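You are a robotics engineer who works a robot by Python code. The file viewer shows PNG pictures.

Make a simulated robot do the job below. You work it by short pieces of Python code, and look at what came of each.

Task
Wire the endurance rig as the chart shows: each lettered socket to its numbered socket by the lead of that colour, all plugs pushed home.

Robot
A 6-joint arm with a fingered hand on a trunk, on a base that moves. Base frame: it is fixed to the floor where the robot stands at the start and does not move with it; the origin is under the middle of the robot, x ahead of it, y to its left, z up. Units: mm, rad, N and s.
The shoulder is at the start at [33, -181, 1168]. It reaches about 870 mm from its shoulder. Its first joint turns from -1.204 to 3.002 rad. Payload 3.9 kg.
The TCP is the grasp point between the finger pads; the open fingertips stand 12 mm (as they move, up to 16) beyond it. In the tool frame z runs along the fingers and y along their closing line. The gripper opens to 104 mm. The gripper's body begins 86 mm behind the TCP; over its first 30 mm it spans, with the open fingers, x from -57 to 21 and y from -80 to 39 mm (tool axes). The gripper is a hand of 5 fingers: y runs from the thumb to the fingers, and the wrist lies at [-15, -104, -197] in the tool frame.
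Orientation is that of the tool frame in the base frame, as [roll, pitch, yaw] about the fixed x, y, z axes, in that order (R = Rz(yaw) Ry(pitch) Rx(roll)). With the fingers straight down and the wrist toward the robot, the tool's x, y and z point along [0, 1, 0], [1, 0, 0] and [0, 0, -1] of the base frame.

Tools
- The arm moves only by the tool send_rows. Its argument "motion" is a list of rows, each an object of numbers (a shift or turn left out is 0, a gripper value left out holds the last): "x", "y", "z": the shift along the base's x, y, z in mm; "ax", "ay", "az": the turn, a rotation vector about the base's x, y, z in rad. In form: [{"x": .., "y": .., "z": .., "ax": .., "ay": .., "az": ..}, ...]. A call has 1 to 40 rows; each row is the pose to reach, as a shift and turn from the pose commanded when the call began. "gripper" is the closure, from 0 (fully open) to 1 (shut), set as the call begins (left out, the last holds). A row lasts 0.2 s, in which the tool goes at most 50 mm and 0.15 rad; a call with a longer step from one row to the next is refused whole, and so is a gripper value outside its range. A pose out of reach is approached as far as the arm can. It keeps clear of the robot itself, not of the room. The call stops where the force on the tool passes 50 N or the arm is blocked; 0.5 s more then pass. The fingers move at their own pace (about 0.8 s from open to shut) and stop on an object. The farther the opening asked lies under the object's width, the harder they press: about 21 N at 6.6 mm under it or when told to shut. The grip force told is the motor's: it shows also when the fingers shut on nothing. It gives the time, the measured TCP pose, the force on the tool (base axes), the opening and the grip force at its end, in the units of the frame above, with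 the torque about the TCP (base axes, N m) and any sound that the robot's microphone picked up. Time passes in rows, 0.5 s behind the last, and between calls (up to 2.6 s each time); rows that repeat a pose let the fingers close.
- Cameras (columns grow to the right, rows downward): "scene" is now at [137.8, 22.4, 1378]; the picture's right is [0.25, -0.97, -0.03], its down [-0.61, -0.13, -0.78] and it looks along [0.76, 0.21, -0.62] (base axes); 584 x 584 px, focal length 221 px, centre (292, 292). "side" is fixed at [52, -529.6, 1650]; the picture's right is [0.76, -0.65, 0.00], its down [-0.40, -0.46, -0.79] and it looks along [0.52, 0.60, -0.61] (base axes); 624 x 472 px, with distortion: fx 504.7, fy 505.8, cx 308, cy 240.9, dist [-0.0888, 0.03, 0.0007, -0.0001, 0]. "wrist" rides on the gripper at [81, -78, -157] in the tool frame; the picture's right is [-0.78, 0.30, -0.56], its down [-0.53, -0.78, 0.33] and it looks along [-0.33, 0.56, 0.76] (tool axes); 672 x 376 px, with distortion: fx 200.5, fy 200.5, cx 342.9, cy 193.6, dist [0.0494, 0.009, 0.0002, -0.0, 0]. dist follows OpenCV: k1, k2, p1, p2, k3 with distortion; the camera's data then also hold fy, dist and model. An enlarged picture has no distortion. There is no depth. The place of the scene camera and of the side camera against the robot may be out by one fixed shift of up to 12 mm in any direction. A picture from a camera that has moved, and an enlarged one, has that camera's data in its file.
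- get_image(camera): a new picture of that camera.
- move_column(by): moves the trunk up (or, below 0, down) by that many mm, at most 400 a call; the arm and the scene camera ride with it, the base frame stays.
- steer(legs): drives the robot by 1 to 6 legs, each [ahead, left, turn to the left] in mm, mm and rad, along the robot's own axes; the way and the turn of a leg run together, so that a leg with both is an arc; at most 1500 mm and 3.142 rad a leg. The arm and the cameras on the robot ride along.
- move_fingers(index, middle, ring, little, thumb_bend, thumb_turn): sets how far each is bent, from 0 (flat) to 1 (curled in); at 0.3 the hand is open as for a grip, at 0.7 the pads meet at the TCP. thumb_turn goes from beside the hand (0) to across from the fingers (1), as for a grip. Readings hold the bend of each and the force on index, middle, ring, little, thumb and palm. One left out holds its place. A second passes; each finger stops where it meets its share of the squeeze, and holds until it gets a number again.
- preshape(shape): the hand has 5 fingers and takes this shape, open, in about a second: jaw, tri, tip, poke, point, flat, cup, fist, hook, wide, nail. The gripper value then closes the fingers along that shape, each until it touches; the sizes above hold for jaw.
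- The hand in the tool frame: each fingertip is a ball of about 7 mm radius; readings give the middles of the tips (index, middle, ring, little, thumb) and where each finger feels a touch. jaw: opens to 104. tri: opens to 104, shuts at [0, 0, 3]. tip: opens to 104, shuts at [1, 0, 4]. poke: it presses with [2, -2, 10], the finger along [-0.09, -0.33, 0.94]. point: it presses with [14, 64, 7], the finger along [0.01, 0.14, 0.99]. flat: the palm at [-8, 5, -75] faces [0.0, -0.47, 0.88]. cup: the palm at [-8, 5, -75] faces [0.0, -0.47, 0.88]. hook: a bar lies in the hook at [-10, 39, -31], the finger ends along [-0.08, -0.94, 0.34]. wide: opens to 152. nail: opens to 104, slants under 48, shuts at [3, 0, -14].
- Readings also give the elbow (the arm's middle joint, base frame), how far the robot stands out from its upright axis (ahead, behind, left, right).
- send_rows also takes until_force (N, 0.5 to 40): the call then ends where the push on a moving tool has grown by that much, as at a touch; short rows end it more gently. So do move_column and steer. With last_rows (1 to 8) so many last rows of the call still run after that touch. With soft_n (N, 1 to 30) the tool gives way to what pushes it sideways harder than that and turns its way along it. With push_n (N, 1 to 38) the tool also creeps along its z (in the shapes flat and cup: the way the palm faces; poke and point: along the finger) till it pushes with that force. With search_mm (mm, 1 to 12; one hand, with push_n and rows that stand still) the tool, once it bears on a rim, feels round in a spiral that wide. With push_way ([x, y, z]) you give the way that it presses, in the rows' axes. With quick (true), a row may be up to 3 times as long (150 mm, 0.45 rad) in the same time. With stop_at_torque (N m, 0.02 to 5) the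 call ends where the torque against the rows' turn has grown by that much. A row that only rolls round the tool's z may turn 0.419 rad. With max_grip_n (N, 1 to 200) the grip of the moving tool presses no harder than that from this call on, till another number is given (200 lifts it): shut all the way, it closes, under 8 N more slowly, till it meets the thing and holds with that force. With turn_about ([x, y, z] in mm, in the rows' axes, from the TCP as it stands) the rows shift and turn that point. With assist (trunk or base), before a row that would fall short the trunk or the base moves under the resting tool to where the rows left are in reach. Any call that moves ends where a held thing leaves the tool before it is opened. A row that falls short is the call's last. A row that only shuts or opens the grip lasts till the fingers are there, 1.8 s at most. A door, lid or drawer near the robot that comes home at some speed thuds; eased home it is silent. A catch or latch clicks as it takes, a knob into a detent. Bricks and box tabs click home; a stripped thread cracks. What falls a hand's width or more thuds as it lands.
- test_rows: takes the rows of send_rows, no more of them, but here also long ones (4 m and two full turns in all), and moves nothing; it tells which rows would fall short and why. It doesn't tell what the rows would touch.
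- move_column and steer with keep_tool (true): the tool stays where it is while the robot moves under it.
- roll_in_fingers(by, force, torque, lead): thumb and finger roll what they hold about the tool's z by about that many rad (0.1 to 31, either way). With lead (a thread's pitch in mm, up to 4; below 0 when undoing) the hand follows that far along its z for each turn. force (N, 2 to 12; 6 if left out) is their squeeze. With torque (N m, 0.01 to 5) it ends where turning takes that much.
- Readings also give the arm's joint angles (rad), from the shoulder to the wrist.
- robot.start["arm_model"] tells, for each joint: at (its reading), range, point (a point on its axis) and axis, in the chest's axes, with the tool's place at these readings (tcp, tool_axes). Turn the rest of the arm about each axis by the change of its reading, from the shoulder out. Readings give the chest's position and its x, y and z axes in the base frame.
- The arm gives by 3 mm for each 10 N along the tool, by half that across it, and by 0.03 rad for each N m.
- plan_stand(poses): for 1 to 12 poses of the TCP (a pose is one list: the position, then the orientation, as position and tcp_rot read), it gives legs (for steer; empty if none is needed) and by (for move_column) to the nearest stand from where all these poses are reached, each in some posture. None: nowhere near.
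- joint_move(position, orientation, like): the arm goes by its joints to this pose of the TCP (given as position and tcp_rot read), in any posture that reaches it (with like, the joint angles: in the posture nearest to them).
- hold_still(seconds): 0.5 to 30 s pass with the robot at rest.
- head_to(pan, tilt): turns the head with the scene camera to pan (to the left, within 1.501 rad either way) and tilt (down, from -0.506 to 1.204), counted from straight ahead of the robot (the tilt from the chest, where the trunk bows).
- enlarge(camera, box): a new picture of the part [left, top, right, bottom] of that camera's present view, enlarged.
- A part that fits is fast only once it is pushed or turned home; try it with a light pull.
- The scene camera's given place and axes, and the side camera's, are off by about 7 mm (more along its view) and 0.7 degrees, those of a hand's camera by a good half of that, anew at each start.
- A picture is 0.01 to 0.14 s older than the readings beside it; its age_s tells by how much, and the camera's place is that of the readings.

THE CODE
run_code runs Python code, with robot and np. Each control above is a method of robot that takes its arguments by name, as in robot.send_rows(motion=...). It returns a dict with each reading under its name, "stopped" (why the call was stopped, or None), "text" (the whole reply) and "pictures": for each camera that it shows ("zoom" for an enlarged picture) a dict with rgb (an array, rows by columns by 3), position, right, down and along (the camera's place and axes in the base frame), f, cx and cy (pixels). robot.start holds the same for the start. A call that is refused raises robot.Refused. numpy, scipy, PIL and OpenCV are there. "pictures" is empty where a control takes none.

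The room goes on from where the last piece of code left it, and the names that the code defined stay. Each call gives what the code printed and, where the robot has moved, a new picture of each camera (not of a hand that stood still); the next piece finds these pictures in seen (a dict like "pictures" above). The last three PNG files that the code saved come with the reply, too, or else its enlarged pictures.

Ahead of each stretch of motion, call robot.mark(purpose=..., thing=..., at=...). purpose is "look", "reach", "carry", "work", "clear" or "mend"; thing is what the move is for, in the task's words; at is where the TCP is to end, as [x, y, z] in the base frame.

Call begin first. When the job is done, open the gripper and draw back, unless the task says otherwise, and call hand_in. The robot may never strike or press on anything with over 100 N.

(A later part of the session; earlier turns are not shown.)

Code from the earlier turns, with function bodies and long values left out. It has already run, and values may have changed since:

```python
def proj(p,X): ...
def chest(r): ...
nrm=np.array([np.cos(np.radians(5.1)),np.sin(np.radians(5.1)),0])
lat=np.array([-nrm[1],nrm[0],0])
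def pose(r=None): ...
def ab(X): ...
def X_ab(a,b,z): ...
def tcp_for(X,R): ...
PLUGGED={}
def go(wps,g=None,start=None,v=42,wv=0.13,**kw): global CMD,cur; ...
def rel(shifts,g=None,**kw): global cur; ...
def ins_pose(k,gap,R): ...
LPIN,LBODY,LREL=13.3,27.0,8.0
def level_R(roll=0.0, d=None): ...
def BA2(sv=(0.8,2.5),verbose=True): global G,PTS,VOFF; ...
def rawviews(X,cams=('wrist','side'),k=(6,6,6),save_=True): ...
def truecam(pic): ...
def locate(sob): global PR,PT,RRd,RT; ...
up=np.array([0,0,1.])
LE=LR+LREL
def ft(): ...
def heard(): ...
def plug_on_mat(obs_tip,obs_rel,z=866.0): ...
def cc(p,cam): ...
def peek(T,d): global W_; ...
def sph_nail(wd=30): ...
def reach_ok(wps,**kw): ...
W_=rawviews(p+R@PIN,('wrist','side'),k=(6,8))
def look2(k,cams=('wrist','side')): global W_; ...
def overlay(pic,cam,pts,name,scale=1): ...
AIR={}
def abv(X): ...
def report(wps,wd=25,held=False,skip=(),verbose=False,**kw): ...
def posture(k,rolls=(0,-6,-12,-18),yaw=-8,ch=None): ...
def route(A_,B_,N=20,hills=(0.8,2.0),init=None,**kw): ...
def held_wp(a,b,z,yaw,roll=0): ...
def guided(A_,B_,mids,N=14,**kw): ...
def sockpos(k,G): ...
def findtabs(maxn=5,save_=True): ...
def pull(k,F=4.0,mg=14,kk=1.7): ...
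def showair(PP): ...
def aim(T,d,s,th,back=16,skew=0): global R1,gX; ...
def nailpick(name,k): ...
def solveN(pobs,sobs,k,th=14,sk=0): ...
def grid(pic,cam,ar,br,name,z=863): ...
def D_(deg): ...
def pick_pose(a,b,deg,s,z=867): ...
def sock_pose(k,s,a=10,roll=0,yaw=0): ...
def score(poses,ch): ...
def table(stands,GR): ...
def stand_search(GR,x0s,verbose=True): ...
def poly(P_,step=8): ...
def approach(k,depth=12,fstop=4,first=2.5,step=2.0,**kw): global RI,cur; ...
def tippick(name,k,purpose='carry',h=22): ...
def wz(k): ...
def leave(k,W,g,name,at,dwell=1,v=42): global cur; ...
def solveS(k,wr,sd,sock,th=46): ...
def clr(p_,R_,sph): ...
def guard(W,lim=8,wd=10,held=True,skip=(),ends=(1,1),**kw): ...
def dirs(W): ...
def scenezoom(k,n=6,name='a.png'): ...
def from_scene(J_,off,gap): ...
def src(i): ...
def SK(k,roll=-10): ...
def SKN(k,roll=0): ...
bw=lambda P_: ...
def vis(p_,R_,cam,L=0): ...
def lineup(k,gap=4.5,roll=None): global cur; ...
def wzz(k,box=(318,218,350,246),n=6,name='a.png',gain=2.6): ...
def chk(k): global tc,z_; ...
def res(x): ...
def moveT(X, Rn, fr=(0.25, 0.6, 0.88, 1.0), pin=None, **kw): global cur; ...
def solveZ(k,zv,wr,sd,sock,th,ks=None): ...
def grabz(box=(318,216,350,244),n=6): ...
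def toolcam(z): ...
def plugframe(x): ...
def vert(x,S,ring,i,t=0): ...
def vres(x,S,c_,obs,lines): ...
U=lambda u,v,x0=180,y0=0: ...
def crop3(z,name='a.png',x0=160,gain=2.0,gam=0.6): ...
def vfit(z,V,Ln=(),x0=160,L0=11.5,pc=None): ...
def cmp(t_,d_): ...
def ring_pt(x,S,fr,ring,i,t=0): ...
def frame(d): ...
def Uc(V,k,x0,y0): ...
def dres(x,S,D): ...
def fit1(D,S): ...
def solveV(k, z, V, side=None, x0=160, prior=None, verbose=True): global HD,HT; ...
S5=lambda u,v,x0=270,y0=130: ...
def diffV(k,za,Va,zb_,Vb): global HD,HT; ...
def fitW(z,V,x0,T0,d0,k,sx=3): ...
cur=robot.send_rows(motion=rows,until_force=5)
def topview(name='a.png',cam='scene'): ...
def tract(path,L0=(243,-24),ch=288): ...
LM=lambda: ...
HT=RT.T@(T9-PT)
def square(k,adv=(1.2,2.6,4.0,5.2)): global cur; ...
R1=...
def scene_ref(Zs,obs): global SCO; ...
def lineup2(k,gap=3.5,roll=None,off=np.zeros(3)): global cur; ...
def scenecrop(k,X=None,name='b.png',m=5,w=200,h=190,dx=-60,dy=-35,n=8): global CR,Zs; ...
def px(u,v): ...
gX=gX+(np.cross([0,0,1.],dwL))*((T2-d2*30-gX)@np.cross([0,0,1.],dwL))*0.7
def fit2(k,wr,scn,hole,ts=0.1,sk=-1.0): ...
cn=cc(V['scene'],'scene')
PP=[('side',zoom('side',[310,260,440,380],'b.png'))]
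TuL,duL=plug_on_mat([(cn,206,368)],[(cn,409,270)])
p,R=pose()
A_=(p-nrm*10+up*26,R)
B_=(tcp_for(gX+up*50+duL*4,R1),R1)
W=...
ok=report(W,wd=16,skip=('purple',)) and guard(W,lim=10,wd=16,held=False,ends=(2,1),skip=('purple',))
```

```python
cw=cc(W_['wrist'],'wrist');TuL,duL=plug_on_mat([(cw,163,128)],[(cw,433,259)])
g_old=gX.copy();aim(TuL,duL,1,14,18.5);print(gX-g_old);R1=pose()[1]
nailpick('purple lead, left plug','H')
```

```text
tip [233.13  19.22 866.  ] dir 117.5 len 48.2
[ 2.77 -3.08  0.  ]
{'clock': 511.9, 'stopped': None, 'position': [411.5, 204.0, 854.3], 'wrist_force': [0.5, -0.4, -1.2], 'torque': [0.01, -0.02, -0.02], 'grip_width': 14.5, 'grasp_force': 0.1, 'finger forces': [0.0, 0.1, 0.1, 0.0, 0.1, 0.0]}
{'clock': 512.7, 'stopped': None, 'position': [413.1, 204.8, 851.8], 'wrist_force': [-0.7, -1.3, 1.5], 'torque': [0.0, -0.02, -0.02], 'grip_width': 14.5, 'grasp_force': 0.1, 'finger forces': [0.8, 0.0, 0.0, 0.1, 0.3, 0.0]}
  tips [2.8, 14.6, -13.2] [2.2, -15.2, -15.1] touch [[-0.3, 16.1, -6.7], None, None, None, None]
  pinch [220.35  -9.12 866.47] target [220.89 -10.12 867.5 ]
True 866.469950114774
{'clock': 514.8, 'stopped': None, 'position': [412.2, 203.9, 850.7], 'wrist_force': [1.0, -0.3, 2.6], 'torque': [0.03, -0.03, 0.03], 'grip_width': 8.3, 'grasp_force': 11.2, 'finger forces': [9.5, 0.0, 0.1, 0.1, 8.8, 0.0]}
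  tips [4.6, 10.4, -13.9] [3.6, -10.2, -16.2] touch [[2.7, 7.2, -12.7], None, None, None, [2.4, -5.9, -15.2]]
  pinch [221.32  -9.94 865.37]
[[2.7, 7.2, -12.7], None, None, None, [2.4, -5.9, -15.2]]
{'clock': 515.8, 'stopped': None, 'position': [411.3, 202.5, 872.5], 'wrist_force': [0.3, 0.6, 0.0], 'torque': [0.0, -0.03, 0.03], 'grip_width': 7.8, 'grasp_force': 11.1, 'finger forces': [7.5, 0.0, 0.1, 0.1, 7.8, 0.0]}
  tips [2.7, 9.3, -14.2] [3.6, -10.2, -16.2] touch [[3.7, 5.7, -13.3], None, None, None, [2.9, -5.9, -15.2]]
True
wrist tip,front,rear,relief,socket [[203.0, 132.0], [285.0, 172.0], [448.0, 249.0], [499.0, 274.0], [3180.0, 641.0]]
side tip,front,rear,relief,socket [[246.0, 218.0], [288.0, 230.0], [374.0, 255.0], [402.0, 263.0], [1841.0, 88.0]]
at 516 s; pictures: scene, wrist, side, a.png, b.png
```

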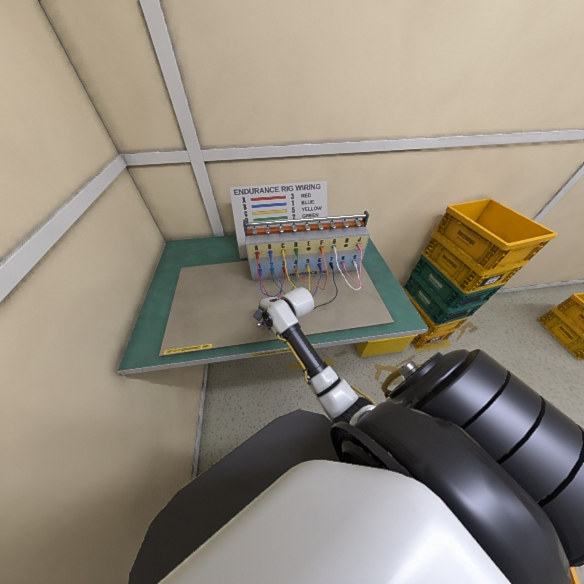

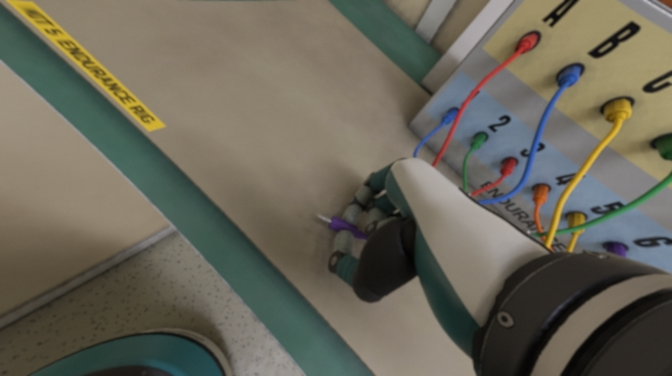

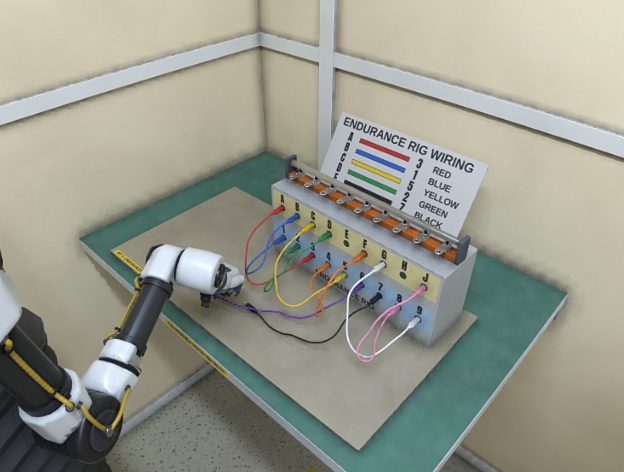

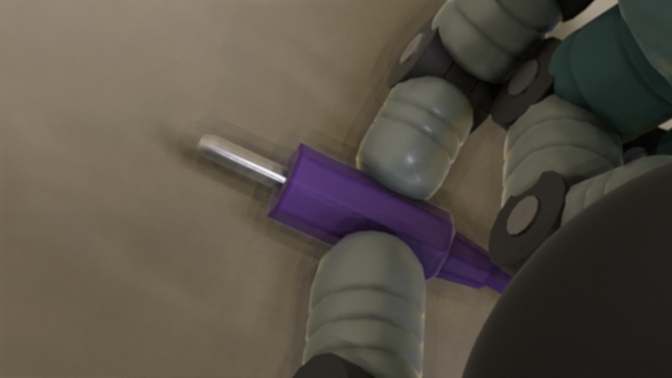

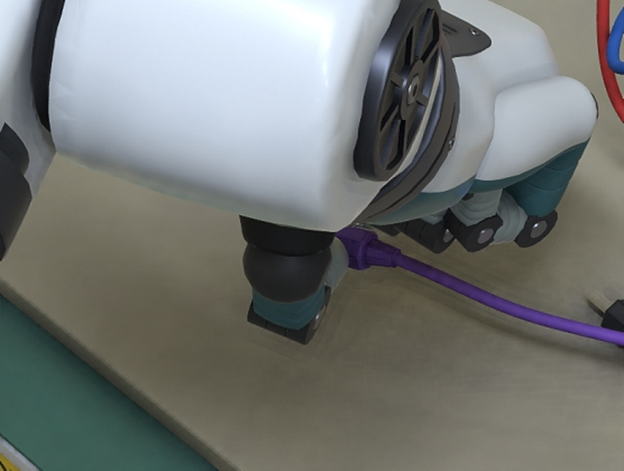

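```python
e=solveN([('wrist',W_['wrist'],0,198,143),('wrist',W_['wrist'],LPIN,283,181),('wrist',W_['wrist'],LE-1,490,273),('side',W_['side'],LE-1,398,259)],[],'H',sk=-1.5)
AIR.pop('purple',None);posture('H',rolls=(4,7.5,10),yaw=0)
for r_ in (3,5,6.5,8,10):
    R3=level_R(np.radians(r_));print(r_,[{k_:v_ for k_,v_ in clr(ins_pose('H',g_,R3),R3,sph_nail(w_)).items() if k_ in('plugs','cords')} for g_,w_ in ((11,10),(-17,10),(-17,15))])
p,R=pose();R3=level_R(np.radians(6.5));p3=ins_pose('H',11,R3)
A_=(p+up*6,R);B_=(p3-nrm*16+up*2,R3)
mids=[held_wp(218,-50,914,96,1),held_wp(214,-125,947,68,2),held_wp(208,-210,974,42,3),held_wp(195,-288,993,22,5),held_wp(160,-333,1004,11,6),held_wp(105,-338,1008,6,6.5)]
W=[A_]+guided(A_,B_,mids,N=22,wd=10,held=True,cmin=14,dmin=45)+[(p3,R3)]
ok=report(W,wd=10,held=True,v=34,wv=0.12) and guard(W,lim=8,v=34,wv=0.12,ends=(1,2));dirs(W);print(ok)
```

```text
HT [32.24 -2.04 -7.25] theta 13.8 skew -1.9 pinch from tip 30.0 dpose [ 0.31  0.69  0.81 -0.2  -0.02  0.09  0.    0.  ]
res [-0.1 -0.1 -0.5 -0.4  0.7  0.   0.1  0.3] [] [ 0.1  0.6 -0.2]
tip - socket (a,b,z) [ 235.02  354.07 -116.96] yaw 115.1 pitch 0.3
4 [(-234.44, 0.44, 0.0), (-253.1, 0.35, 0.1), (-253.73, 0.32, 0.0), (-251.51, 0.29, 0.0)] [ 0.78  0.51  0.    0.84 -0.25 -1.56  1.8 ] {'rig': (8.8, 'tip', 0), 'rail': (30.8, 'tip', 0), 'mat': (136.1, 'itip', 0), 'plugJ': (4.2, 'idip', 0), 'plugG': (1.2, 'tip', 0)}
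7.5 [(-229.77, 0.43, 0.0), (-245.63, 0.34, 0.1), (-245.41, 0.31, 0.0), (-242.2, 0.28, 0.0)] [ 0.77  0.53  0.    0.86 -0.18 -1.57  1.8 ] {'rig': (8.8, 'tip', 0), 'rail': (30.8, 'tip', 0), 'mat': (135.3, 'itip', 0), 'plugJ': (2.9, 'idip', 0), 'plugG': (2.7, 'tip', 0)}
10 [(-225.84, 0.43, 0.0), (-240.0, 0.33, 0.1), (-239.25, 0.31, 0.0), (-235.42, 0.27, 0.0)] [ 0.77  0.54  0.    0.87 -0.12 -1.58  1.79] {'rig': (8.8, 'tip', 0), 'rail': (30.8, 'tip', 0), 'mat': (134.7, 'itip', 0), 'plugJ': (2.1, 'idip', 0), 'plugG': (3.9, 'tip', 0)}
3 [{'plugs': (2.3, 'tip'), 'cords': (5.5, 'tip')}, {'plugs': (1.3, 'tip'), 'cords': (16.1, 'tip')}, {'plugs': (-0.8, 'tip'), 'cords': (14.9, 'tip')}]
5 [{'plugs': (3.1, 'tip'), 'cords': (6.4, 'tip')}, {'plugs': (2.1, 'tip'), 'cords': (16.6, 'tip')}, {'plugs': (0.1, 'tip'), 'cords': (15.4, 'idip')}]
6.5 [{'plugs': (3.7, 'tip'), 'cords': (7.0, 'tip')}, {'plugs': (2.8, 'tip'), 'cords': (16.6, 'mpip')}, {'plugs': (0.9, 'tip'), 'cords': (15.0, 'idip')}]
8 [{'plugs': (4.4, 'tip'), 'cords': (6.9, 'idip')}, {'plugs': (3.2, 'idip'), 'cords': (16.2, 'mpip')}, {'plugs': (0.8, 'idip'), 'cords': (14.6, 'idip')}]
10 [{'plugs': (4.3, 'idip'), 'cords': (6.2, 'idip')}, {'plugs': (2.6, 'idip'), 'cords': (15.6, 'mpip')}, {'plugs': (0.1, 'idip'), 'cords': (14.2, 'idip')}]
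rows 20 det 106.74 margin 0.12 err 0.2 dq 0.23 {'rig': (10.0, 'pin', 19), 'rail': (32.0, 'pin', 19), 'mat': (29.1, 'ttip', 0), 'plugs': (3.7, 'tip', 19), 'cords': (7.0, 'tip', 19)}
 pinch [[222, -14, 897], [220, -30, 903], [218, -44, 909], [217, -58, 917], [215, -74, 924], [213, -91, 931], [212, -110, 939], [211, -129, 946], [209, -150, 954], [208, -173, 962], [206, -198, 969], [203, -225, 977], [199, -253, 985], [193, -281, 992], [182, -309, 998], [157, -329, 1003], [124, -335, 1006], [90, -337, 1007], [57, -337, 1006], [42, -337, 1004]]
every row is in reach
clearances [15, 20, 14, 15, 21, 31, 24, 19, 29, 31, 42, 64, 59, 58, 46, 40, 29, 14, 8, 4]
[(120, 0, 0), (113, 0, 0), (107, 0, -1), (101, 0, -1), (95, 0, -1), (88, 0, -1), (82, 0, -1), (76, 0, -2), (70, 0, -2), (65, 0, -2), (59, 0, -2), (53, 0, -2), (48, 0, -2), (42, 0, -2), (37, 0, -1), (32, 0, -1), (27, 0, -1), (22, -1, -1), (18, -1, -2), (14, 0, -3), (11, 0, -4), (8, 0, -5), (5, 0, -6), (5, 0, -6)]
True
at 516 s; pictures: scene, wrist, side
```

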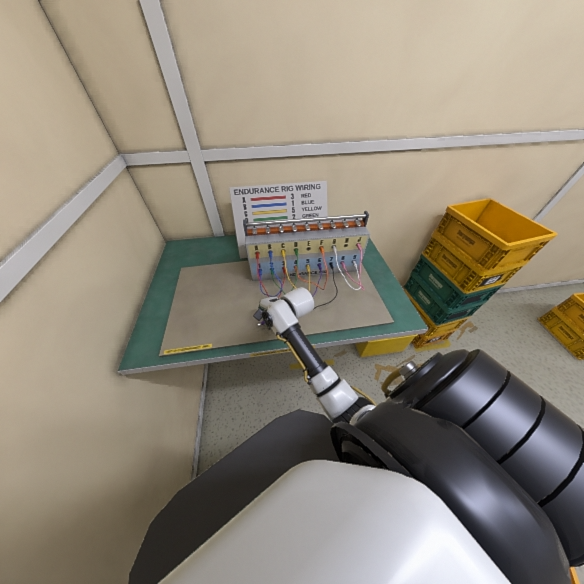

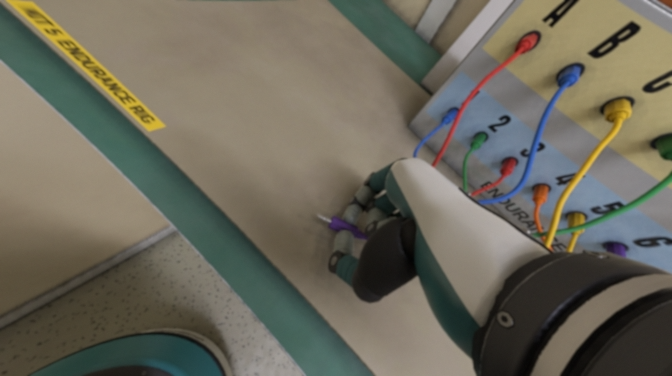

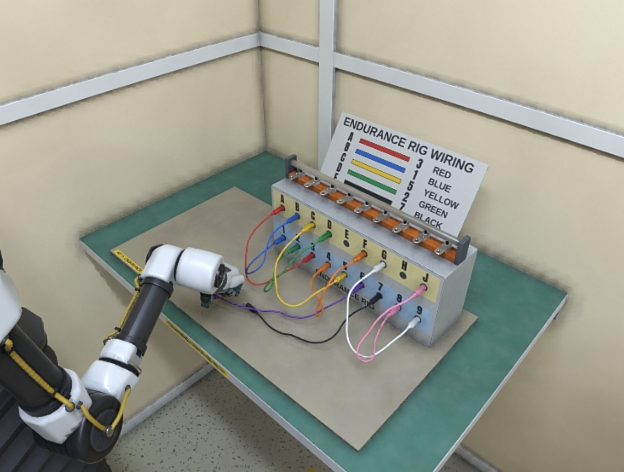

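```python
robot.mark(purpose='carry',thing='purple lead, left plug to socket H',at=W[-1][0].tolist())
go(W,v=34,wv=0.12,g=1.0,max_grip_n=12);ft();print(cur['finger forces'],heard());look2('H',('wrist','side'));Wk=W_.copy()
TB=findtabs(maxn=4,save_=False);locate(TB);acc=scenecrop('H',m=5,w=170,h=210,dx=-60,dy=-25,name='c.png')
```

```text
{'clock': 520.3, 'stopped': None, 'position': [621.9, -105.4, 990.0], 'tcp_rot': [-3.023, -0.237, 0.026], 'wrist_force': [0.0, -0.3, -0.5], 'grip_width': 7.2, 'grasp_force': 11.8, 'joint angles': [0.607, 0.555, 0.0, 1.136, -0.119, -1.714, 1.829]}
  err [1.74 0.78 0.21] [ 0.11 -0.05  0.17]
  tips [5.2, 10.2, -14.2] [3.6, -10.2, -16.2] touch [[3.4, 5.9, -12.6], None, None, None, [4.1, -6.0, -13.9]]
[8.9, 0.0, 0.1, 0.0, 9.2, 0.0] []
wrist tip,front,rear,relief,socket [[204.0, 131.0], [288.0, 168.0], [452.0, 241.0], [504.0, 264.0], [153.0, 91.0]]
side tip,front,rear,relief,socket [[368.0, 195.0], [335.0, 221.0], [267.0, 277.0], [244.0, 296.0], [398.0, 183.0]]
G 11.6 3.2 [-1.6 -1.6]; H 8.1 3.2 [-1.9 -1.5]; J 6.2 3.2 [-2.2 -1.4]; 
socket,tip,front,rear,relief [[307.0, 130.0], [310.0, 267.0], [395.0, 449.0], [554.0, 787.0], [613.0, 914.0]]
at 520 s; pictures: scene, wrist, side, a.png, b.png, c.png
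```

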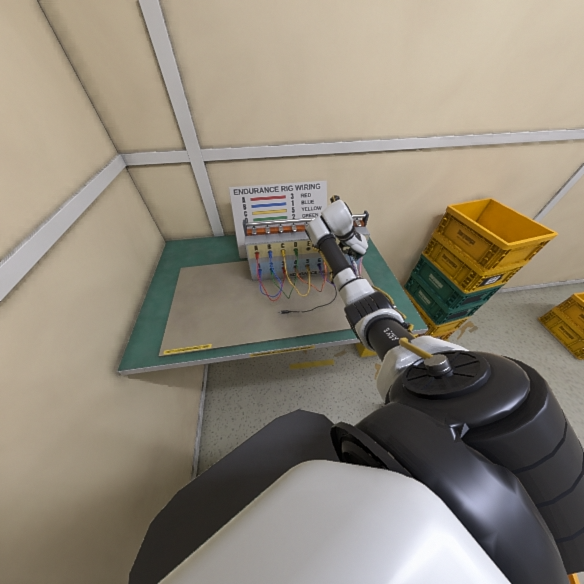

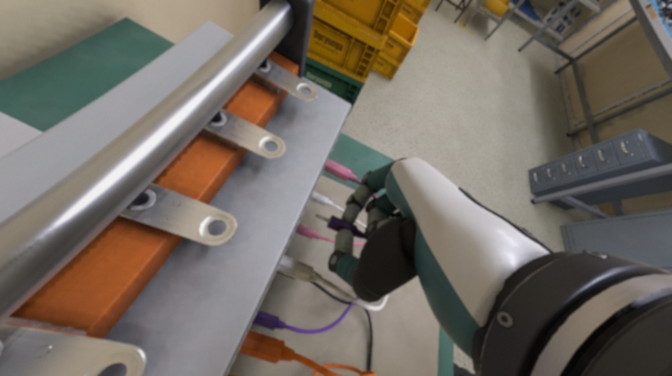

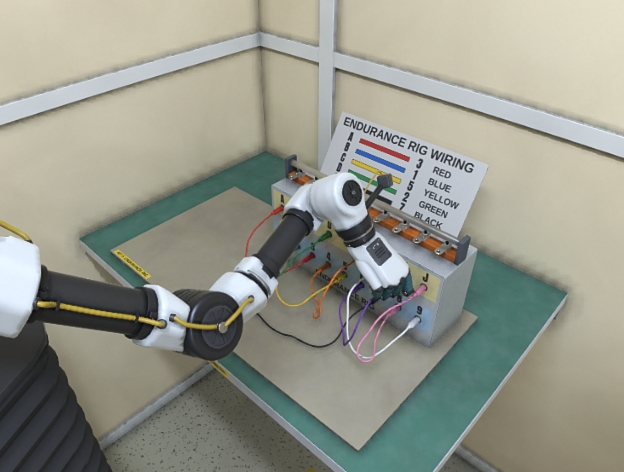

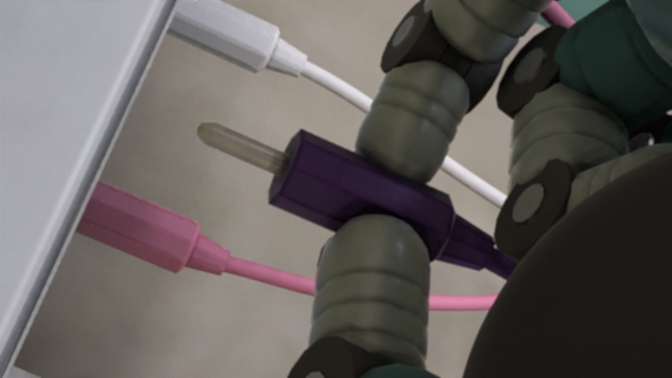

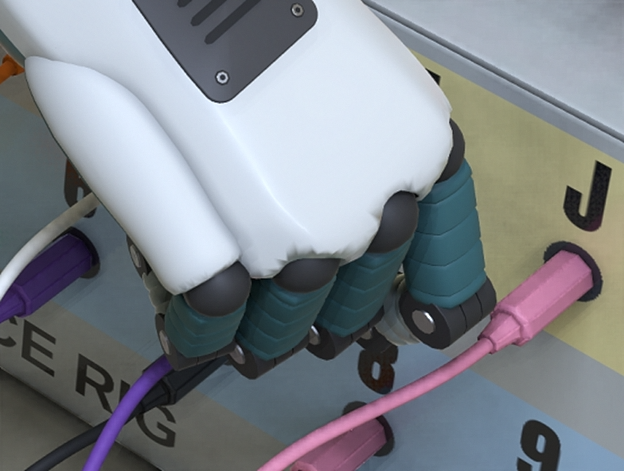

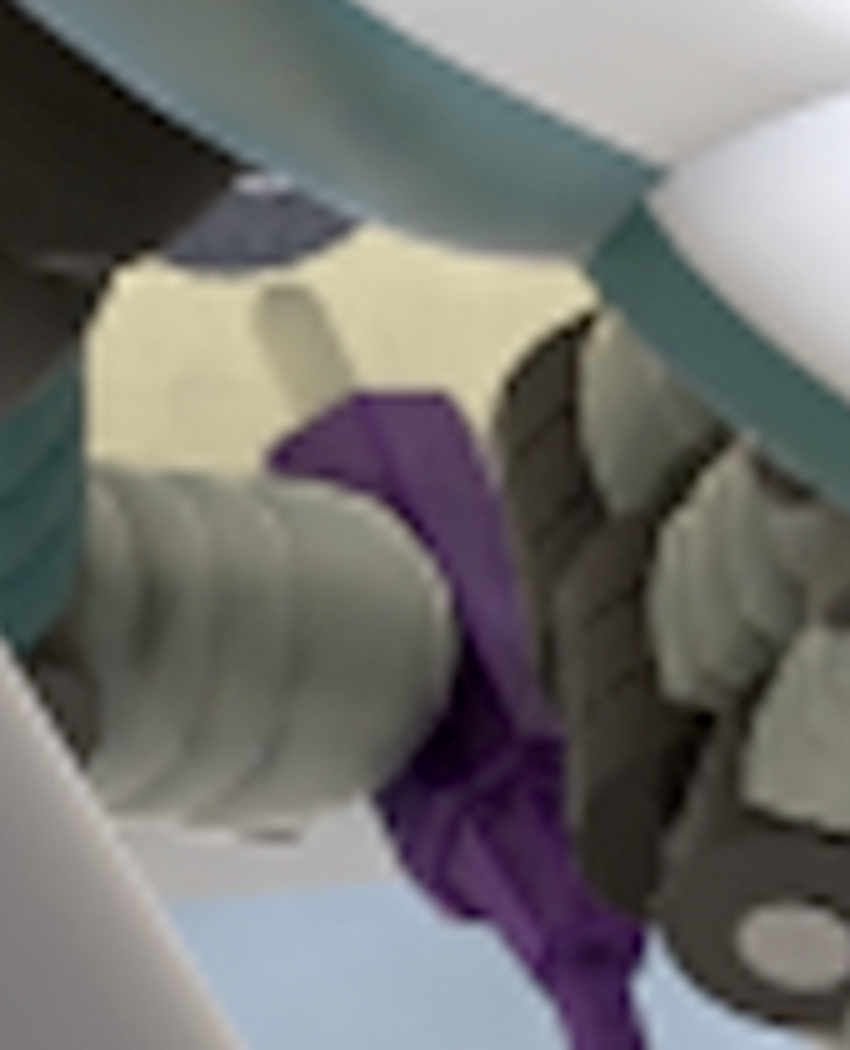

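```python
e=fit2('H',[(0,198,130),(13.7,285,167),(47.4,490,259)],[(2,290,322),(47.4,590,965)],(267,143))
c_=truecam(Wk['wrist']);print(proj(c_,[sockpos(k_,G)-nrm*x for k_ in '89' for x in (24.7,33.7)]).round().tolist())
```

```text
HT [32.36 -1.73 -6.31] theta 12.8 skew -2.5 pinch from tip 29.4 dpose [-2.28  0.36  0.06 -1.88 -1.53 -0.77  0.15  0.33]
res [ 1.1  0.1  0.6  0.4 -0.8 -0.9 -0.   0.2 -0.7 -0.8] [-0.8  0.4 -0.2  0.1  0.9 -0.   0.6  0.4] [ 0.3  0.3 -1.1]
tip - socket (a,b,z) [10.76  2.79 -0.4 ] yaw 0.7 pitch 1.3
[[186.0, 250.0], [225.0, 267.0], [268.0, 53.0], [303.0, 70.0]]
at 520 s; pictures: none, as the robot has not moved
```

```python
lineup2('H',3.0)
TB=findtabs(maxn=3,save_=False);print(locate(TB),ab(PT+RT@HT)-ab(sockpos('H',G)))
look2('H',('wrist',));Wk=W_.copy()
acc=scenecrop('H',m=6,w=150,h=130,dx=-55,dy=-30)
```

```text
turn [-0.1  1.3 -0.7] {'rig': (24.9, 'tip'), 'rail': (46.9, 'tip'), 'mat': (137.0, 'itip'), 'plugs': (3.2, 'tip'), 'cords': (7.7, 'tip')}
{'clock': 521.4, 'stopped': None, 'position': [630.8, -105.2, 991.3], 'tcp_rot': [-3.027, -0.218, 0.015], 'wrist_force': [-0.1, 0.2, -0.2], 'grip_width': 7.3, 'grasp_force': 12.0, 'joint angles': [0.668, 0.541, 0.0, 1.044, -0.15, -1.695, 1.813]}
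  tips [5.2, 10.2, -14.2] [3.6, -10.2, -16.2] touch [[3.8, 6.3, -12.1], None, None, None, [4.6, -5.2, -13.2]]
G 10.4 3.2 [-1.4 -2.5]; H 7.1 3.2 [-1.7 -2.1]; J 5.7 3.2 [-3.3 -3.1]; 
[-2.94  1.79 -0.06  0.06 -1.9  -7.31] [ 3.14  0.78 -0.95]
wrist tip,front,rear,relief,socket [[201.0, 136.0], [284.0, 173.0], [447.0, 245.0], [498.0, 267.0], [198.0, 140.0]]
socket,tip,front,rear,relief [[338.0, 185.0], [337.0, 255.0], [435.0, 470.0], [616.0, 870.0], [683.0, 1020.0]]
at 521 s; pictures: scene, wrist, side, a.png, b.png
```

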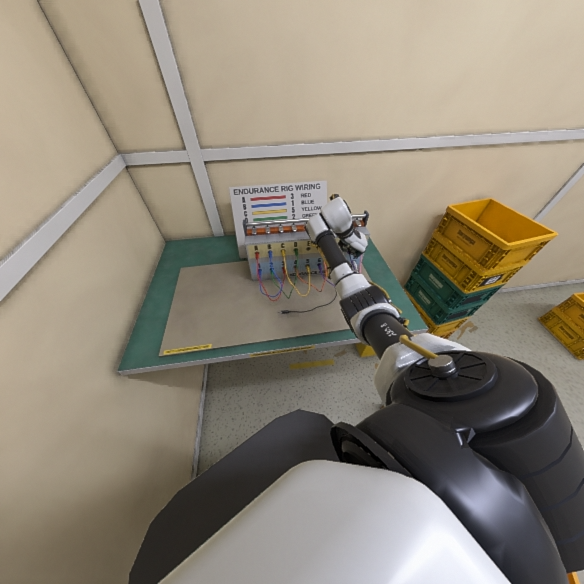

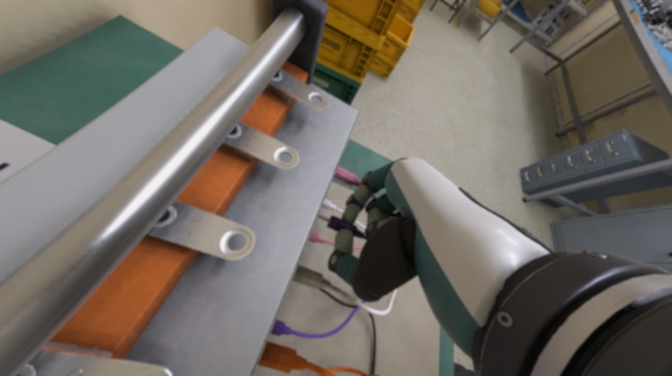

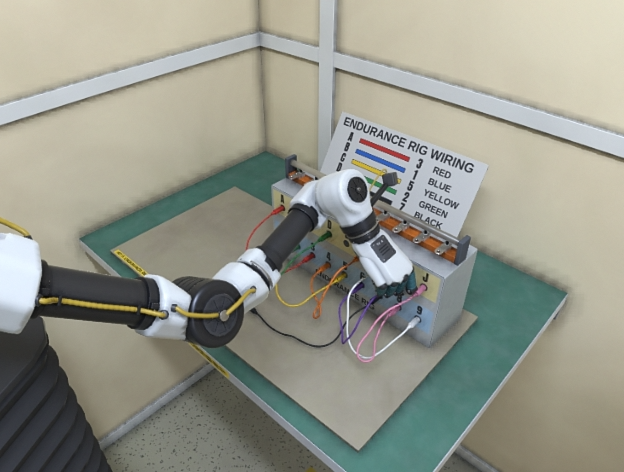

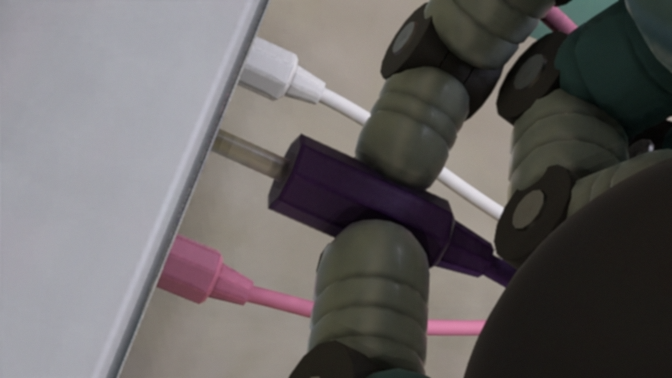

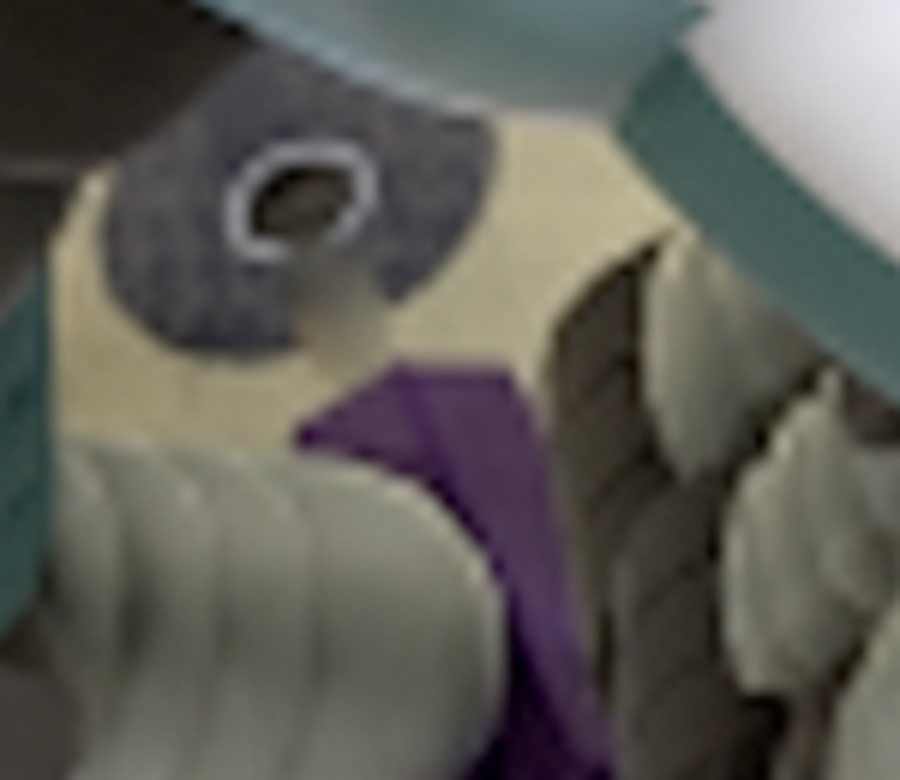

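```python
s=-lat*0.5+up*0.4
robot.mark(purpose='work',thing='purple plug into socket H',at=(pose()[0]+s+nrm*17).tolist())
p0,_=pose()
rel([s+nrm*1.5*i for i in range(1,9)],until_force=4);ft();print(heard(),ab(pose()[0])-ab(p0))
acc=scenecrop('H',m=6,w=150,h=130,dx=-55,dy=-30);look2('H',('wrist',))
```

```text
{'clock': 523.5, 'stopped': "stopped in row 8: the force on the tool changed by as much as was asked; the commanded pose now lies on the row's line, as far along as the tool got", 'position': [638.6, -106.1, 991.3], 'wrist_force': [-0.8, -1.4, 0.2], 'torque': [-0.01, 0.03, -0.03], 'grip_width': 7.1, 'grasp_force': 12.0, 'finger forces': [9.5, 0.1, 0.0, 0.1, 9.8, 0.1]}
  tips [5.2, 10.2, -14.2] [3.6, -10.2, -16.2] touch [[4.5, 6.1, -13.0], None, None, None, [4.8, -4.7, -14.2]]
[] [-7.7  -1.55  0.  ]
socket,tip,front,rear,relief [[334.0, 183.0], [334.0, 253.0], [431.0, 468.0], [612.0, 868.0], [680.0, 1017.0]]
wrist tip,front,rear,relief,socket [[201.0, 136.0], [284.0, 173.0], [447.0, 245.0], [498.0, 267.0], [251.0, 167.0]]
at 524 s; pictures: scene, wrist, side, b.png, a.png
```

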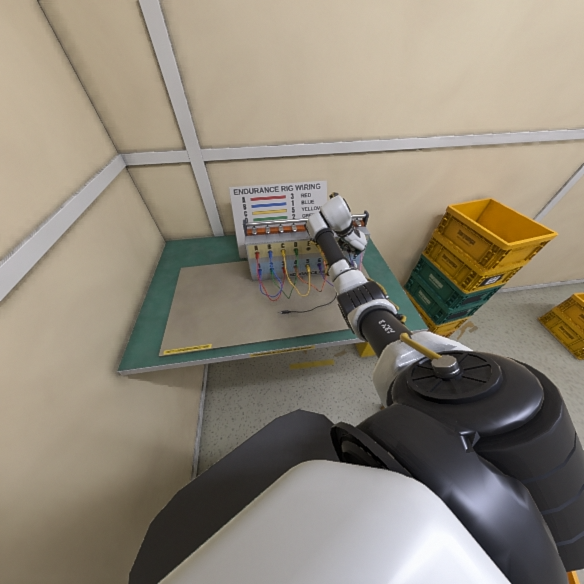

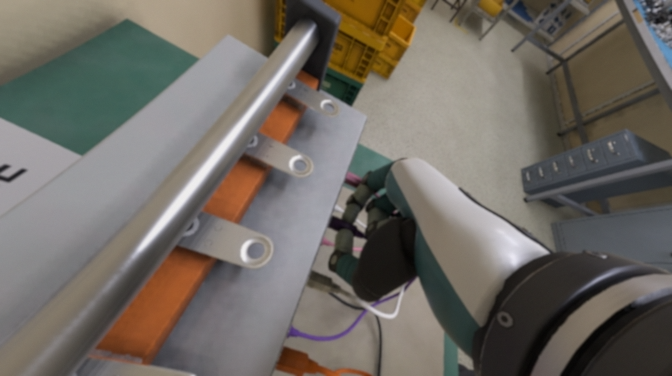

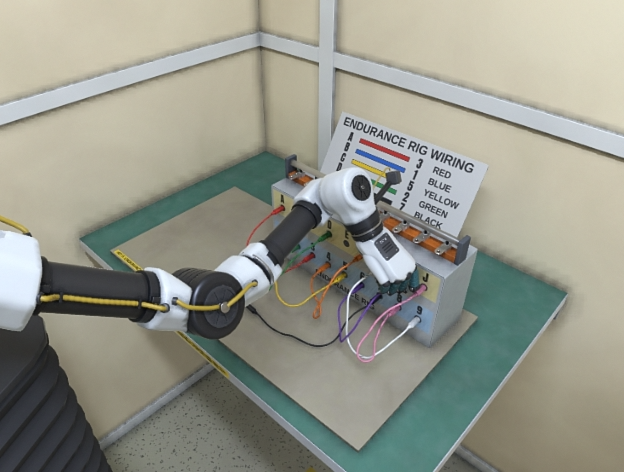

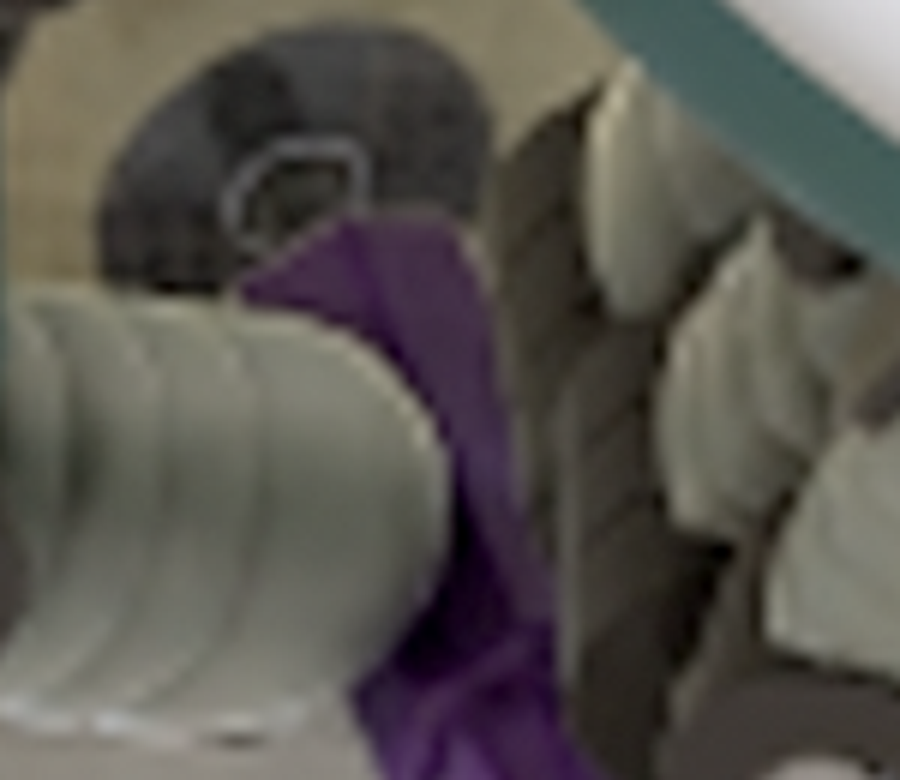

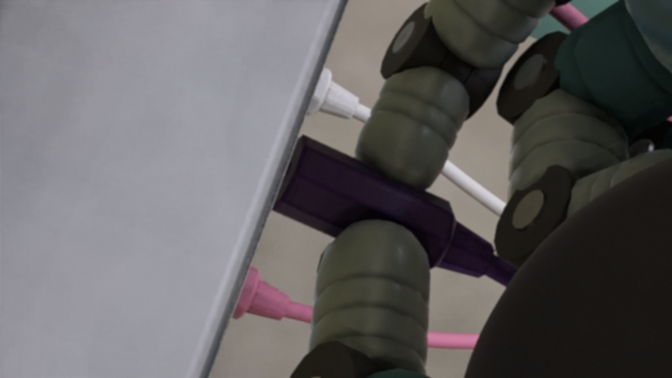

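```python
p0,_=pose()
rel([nrm*2.1*i+lat*0.04*min(i,7)+up*0.05*min(i,7) for i in range(1,12)],until_force=28,g=1.0,max_grip_n=200);ft();hd=heard();print(hd,ab(pose()[0])-ab(p0))
look2('H',('wrist',));TB=findtabs(maxn=3,save_=False);print(locate(TB))
for F_ in np.array(cur['fingertips'])[[0,4]]: print(ab(PT+RT@F_)-ab(sockpos('H',G)))
print(proj(truecam(W_['wrist']),[sockpos('H',G)-nrm*x for x in (24.7,31)]).round().tolist())
acc=scenecrop('H',m=5,w=150,h=170,dx=-55,dy=-30,name='b.png')
```

```text
{'clock': 526.1, 'stopped': None, 'position': [653.1, -105.7, 991.6], 'wrist_force': [-19.7, 1.5, 1.0], 'torque': [0.0, -0.2, -0.07], 'grip_width': 6.3, 'grasp_force': 20.8, 'finger forces': [17.9, 0.0, 0.0, 0.0, 19.8, 0.0]}
  tips [4.4, 9.5, -13.1] [-1.7, -9.1, -16.6] touch [[3.4, 5.8, -11.9], None, None, None, [-0.7, -4.7, -14.1]]
['heard: snap'] [-14.48  -0.82   0.3 ]
wrist tip,front,rear,relief,socket [[201.0, 136.0], [284.0, 173.0], [446.0, 245.0], [497.0, 267.0], [344.0, 206.0]]
G 9.2 3.2 [-3.5 -2. ]; H 8.2 3.2 [-3.5 -2.3]; J 5.1 2.8 [-3.4 -3.3]; 
[-4.    0.32 -0.93  0.78 -2.34 -2.02]
[  9.78 -10.03  -1.07]
[15.52  8.54  3.15]
[[471.0, 254.0], [507.0, 269.0]]
socket,tip,front,rear,relief [[279.0, 153.0], [169.0, -87.0], [247.0, 84.0], [393.0, 402.0], [447.0, 521.0]]
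at 526 s; pictures: scene, wrist, side, a.png, b.png
```

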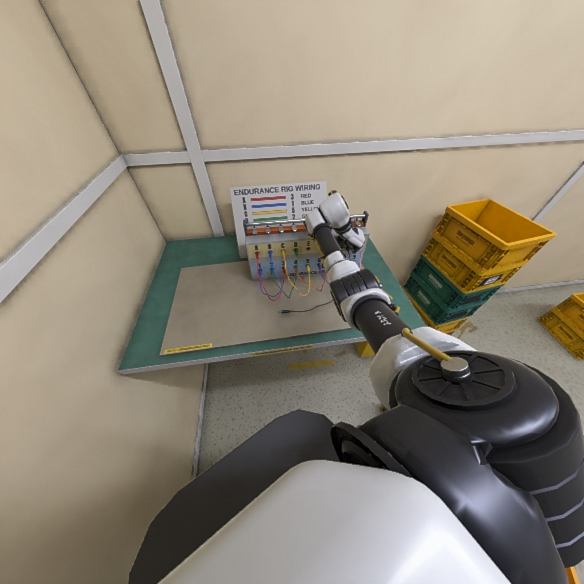

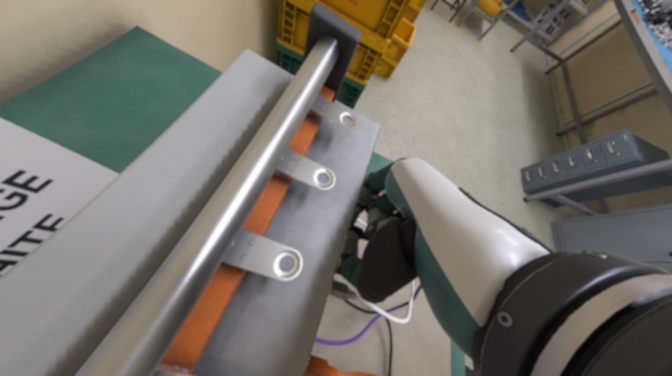

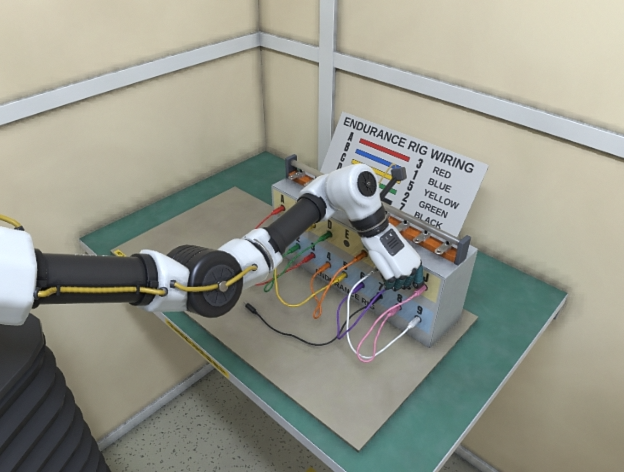

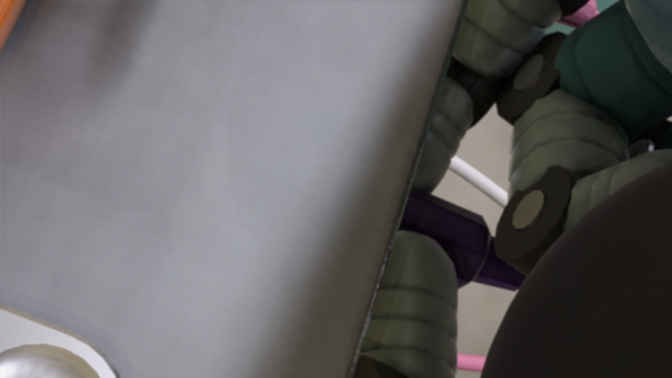

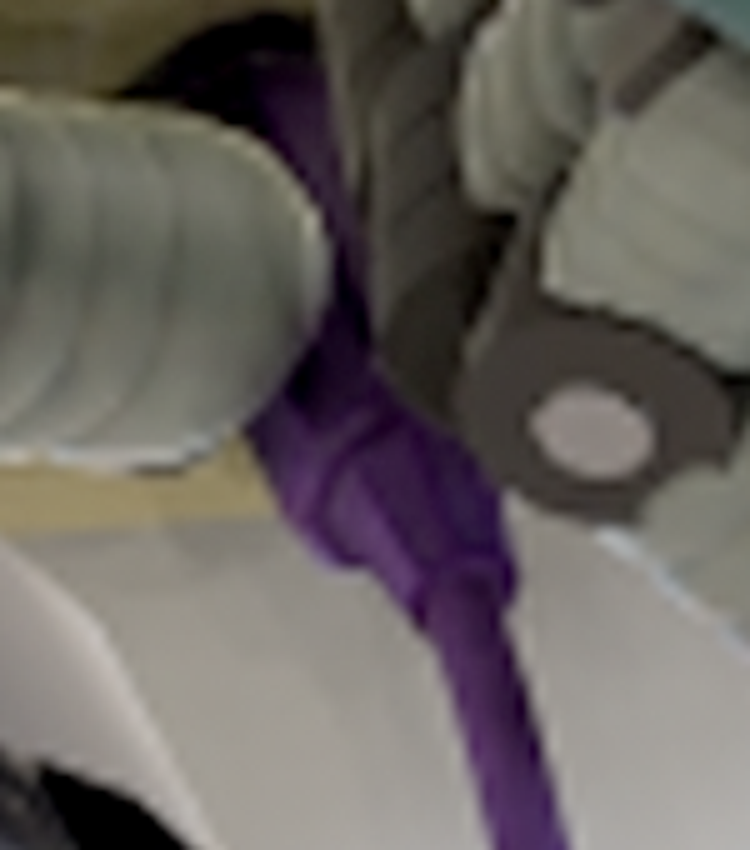

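```python
p0,_=pose();f=pull('H',F=4.5,kk=1.62);ft();print(ab(pose()[0])-ab(p0));PLUGGED['H']='purple'
acc=scenecrop('H',m=4,w=150,h=160,dx=-55,dy=-30,name='c.png')
V=rawviews(X_ab(175,-80,866),('scene','side'),k=(16,10));cn=cc(V['scene'],'scene');cs=cc(V['side'],'side')
```

```text
{'clock': 526.8, 'stopped': None, 'position': [645.0, -108.0, 988.9], 'wrist_force': [-2.8, -2.8, -2.7], 'torque': [0.17, 0.14, -0.46], 'grip_width': 5.6, 'grasp_force': 14.6, 'finger forces': [26.4, 0.0, 0.0, 0.0, 16.7, 0.0]}
pull force -3.0 []
  tips [11.7, 9.2, -12.9] [4.3, -11.4, -16.4] touch [[13.5, 3.9, -10.2], None, None, None, [4.8, -4.9, -12.9]]
[ 8.27 -1.61 -2.7 ]
socket,tip,front,rear,relief [[224.0, 125.0], [135.0, -69.0], [198.0, 69.0], [315.0, 326.0], [359.0, 422.0]]
at 527 s; pictures: scene, wrist, side, c.png, a.png, b.png
```

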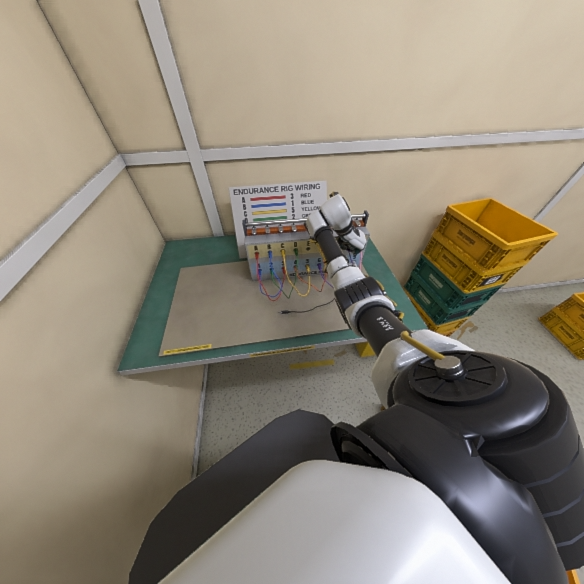

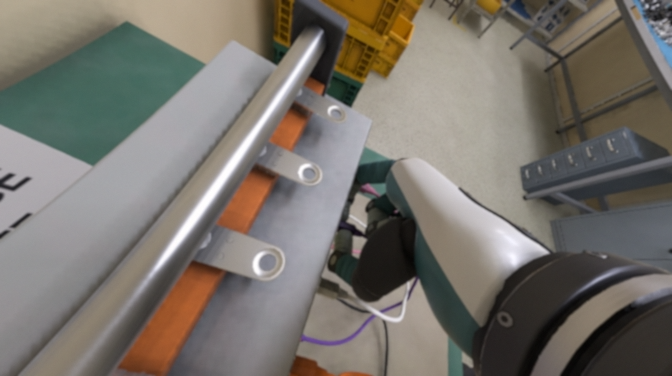

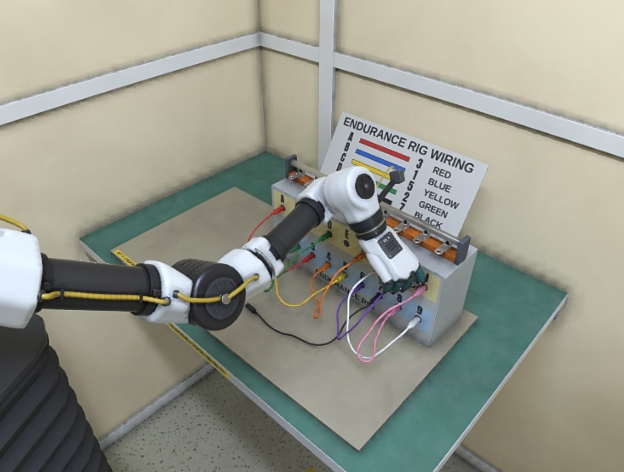

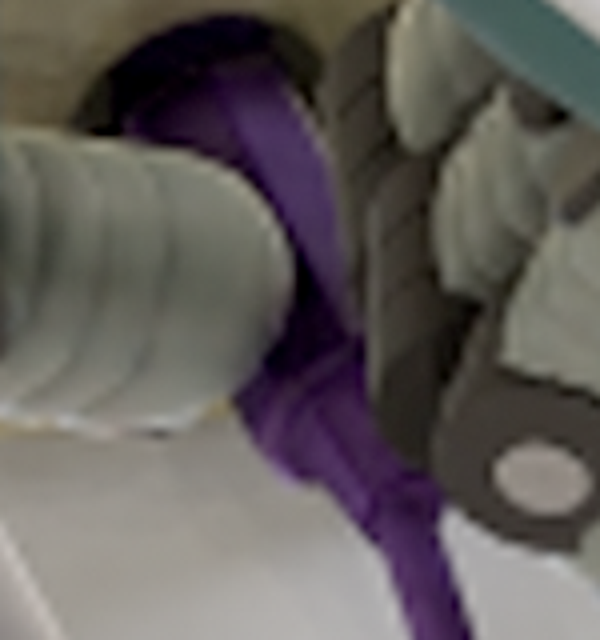

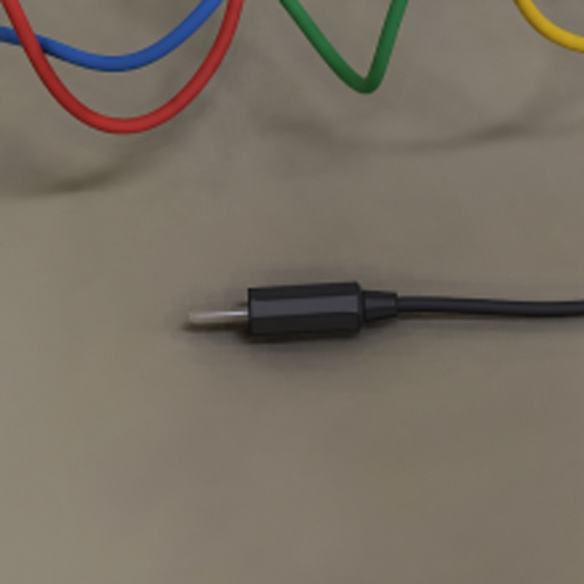

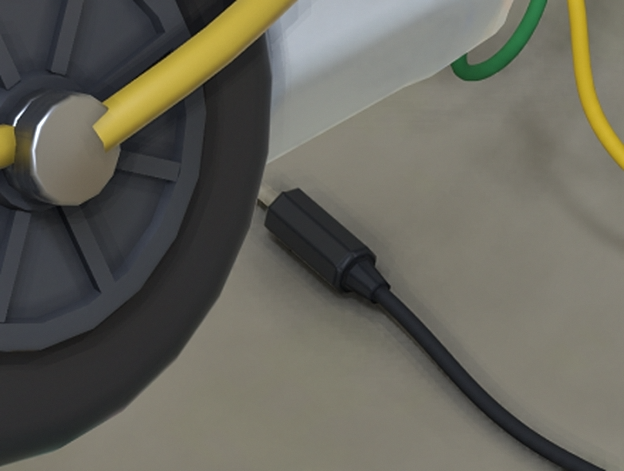

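```python
print(cur['text'][:1500])
W_=rawviews(sockpos('H',G)-nrm*20-lat*20,('wrist','side','scene'),k=(5,10,16))
TB=findtabs(maxn=3,save_=False);print(locate(TB))
for F_ in list(np.array(cur['fingertips'])[[0,4]])+[np.array(cur['touch'][0])]: print(ab(PT+RT@F_)-ab(sockpos('H',G)))
```

```text
clock: 526.8
position: [645.0, -108.0, 988.9]
tcp_rot: [-3.02, -0.217, -0.001]
wrist_force: [-2.8, -2.8, -2.7]
torque: [0.17, 0.14, -0.46]
grip_width: 5.6
grasp_force: 14.6
shape: nail
bend: [0.74, 1.0, 1.0, 1.0, 0.5, 1.0]
finger forces: [26.4, 0.0, 0.0, 0.0, 16.7, 0.0]
fingertips: [[11.7, 9.2, -12.9], [-8.9, -2.5, -59.2], [-24.6, -3.5, -64.7], [-37.6, -5.8, -70.2], [4.3, -11.4, -16.4]]
touch: [[13.5, 3.9, -10.2], -, -, -, [4.8, -4.9, -12.9]]
joint angles: [0.754, 0.525, 0.0, 0.906, -0.185, -1.634, 1.808]
elbow: [278.9, -33.0, 1140.3]
joints allow a turn about the tool's z of: [0.349, -2.793]
trunk travel left (down, up): [-434.0, 23.0]
robot x, y, heading: [-99.6, 139.5, 0.559]
stands out: [552.0, 314.0, 285.0, 662.0]
chest position: [-121.1, 121.5, 1330.3]
chest axes: [[0.8481, 0.5298, -0.0024], [-0.5298, 0.8481, 0.0043], [0.0043, -0.0023, 1.0]]
head pan, tilt: [-0.599, 0.85]
G 7.2 3.2 [-3.3 -2.3]; H 7.6 3.2 [-3.3 -2.7]; J 5.3 3.2 [-3.5 -3.5]; 
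[-3.96  0.66 -0.95  0.21 -2.3  -2.33]
[ 11.09 -12.1   -0.85]
[17.85  8.6   3.31]
[ 8.42 -6.73 -2.48]
at 527 s; pictures: a.png, b.png, c.png
```

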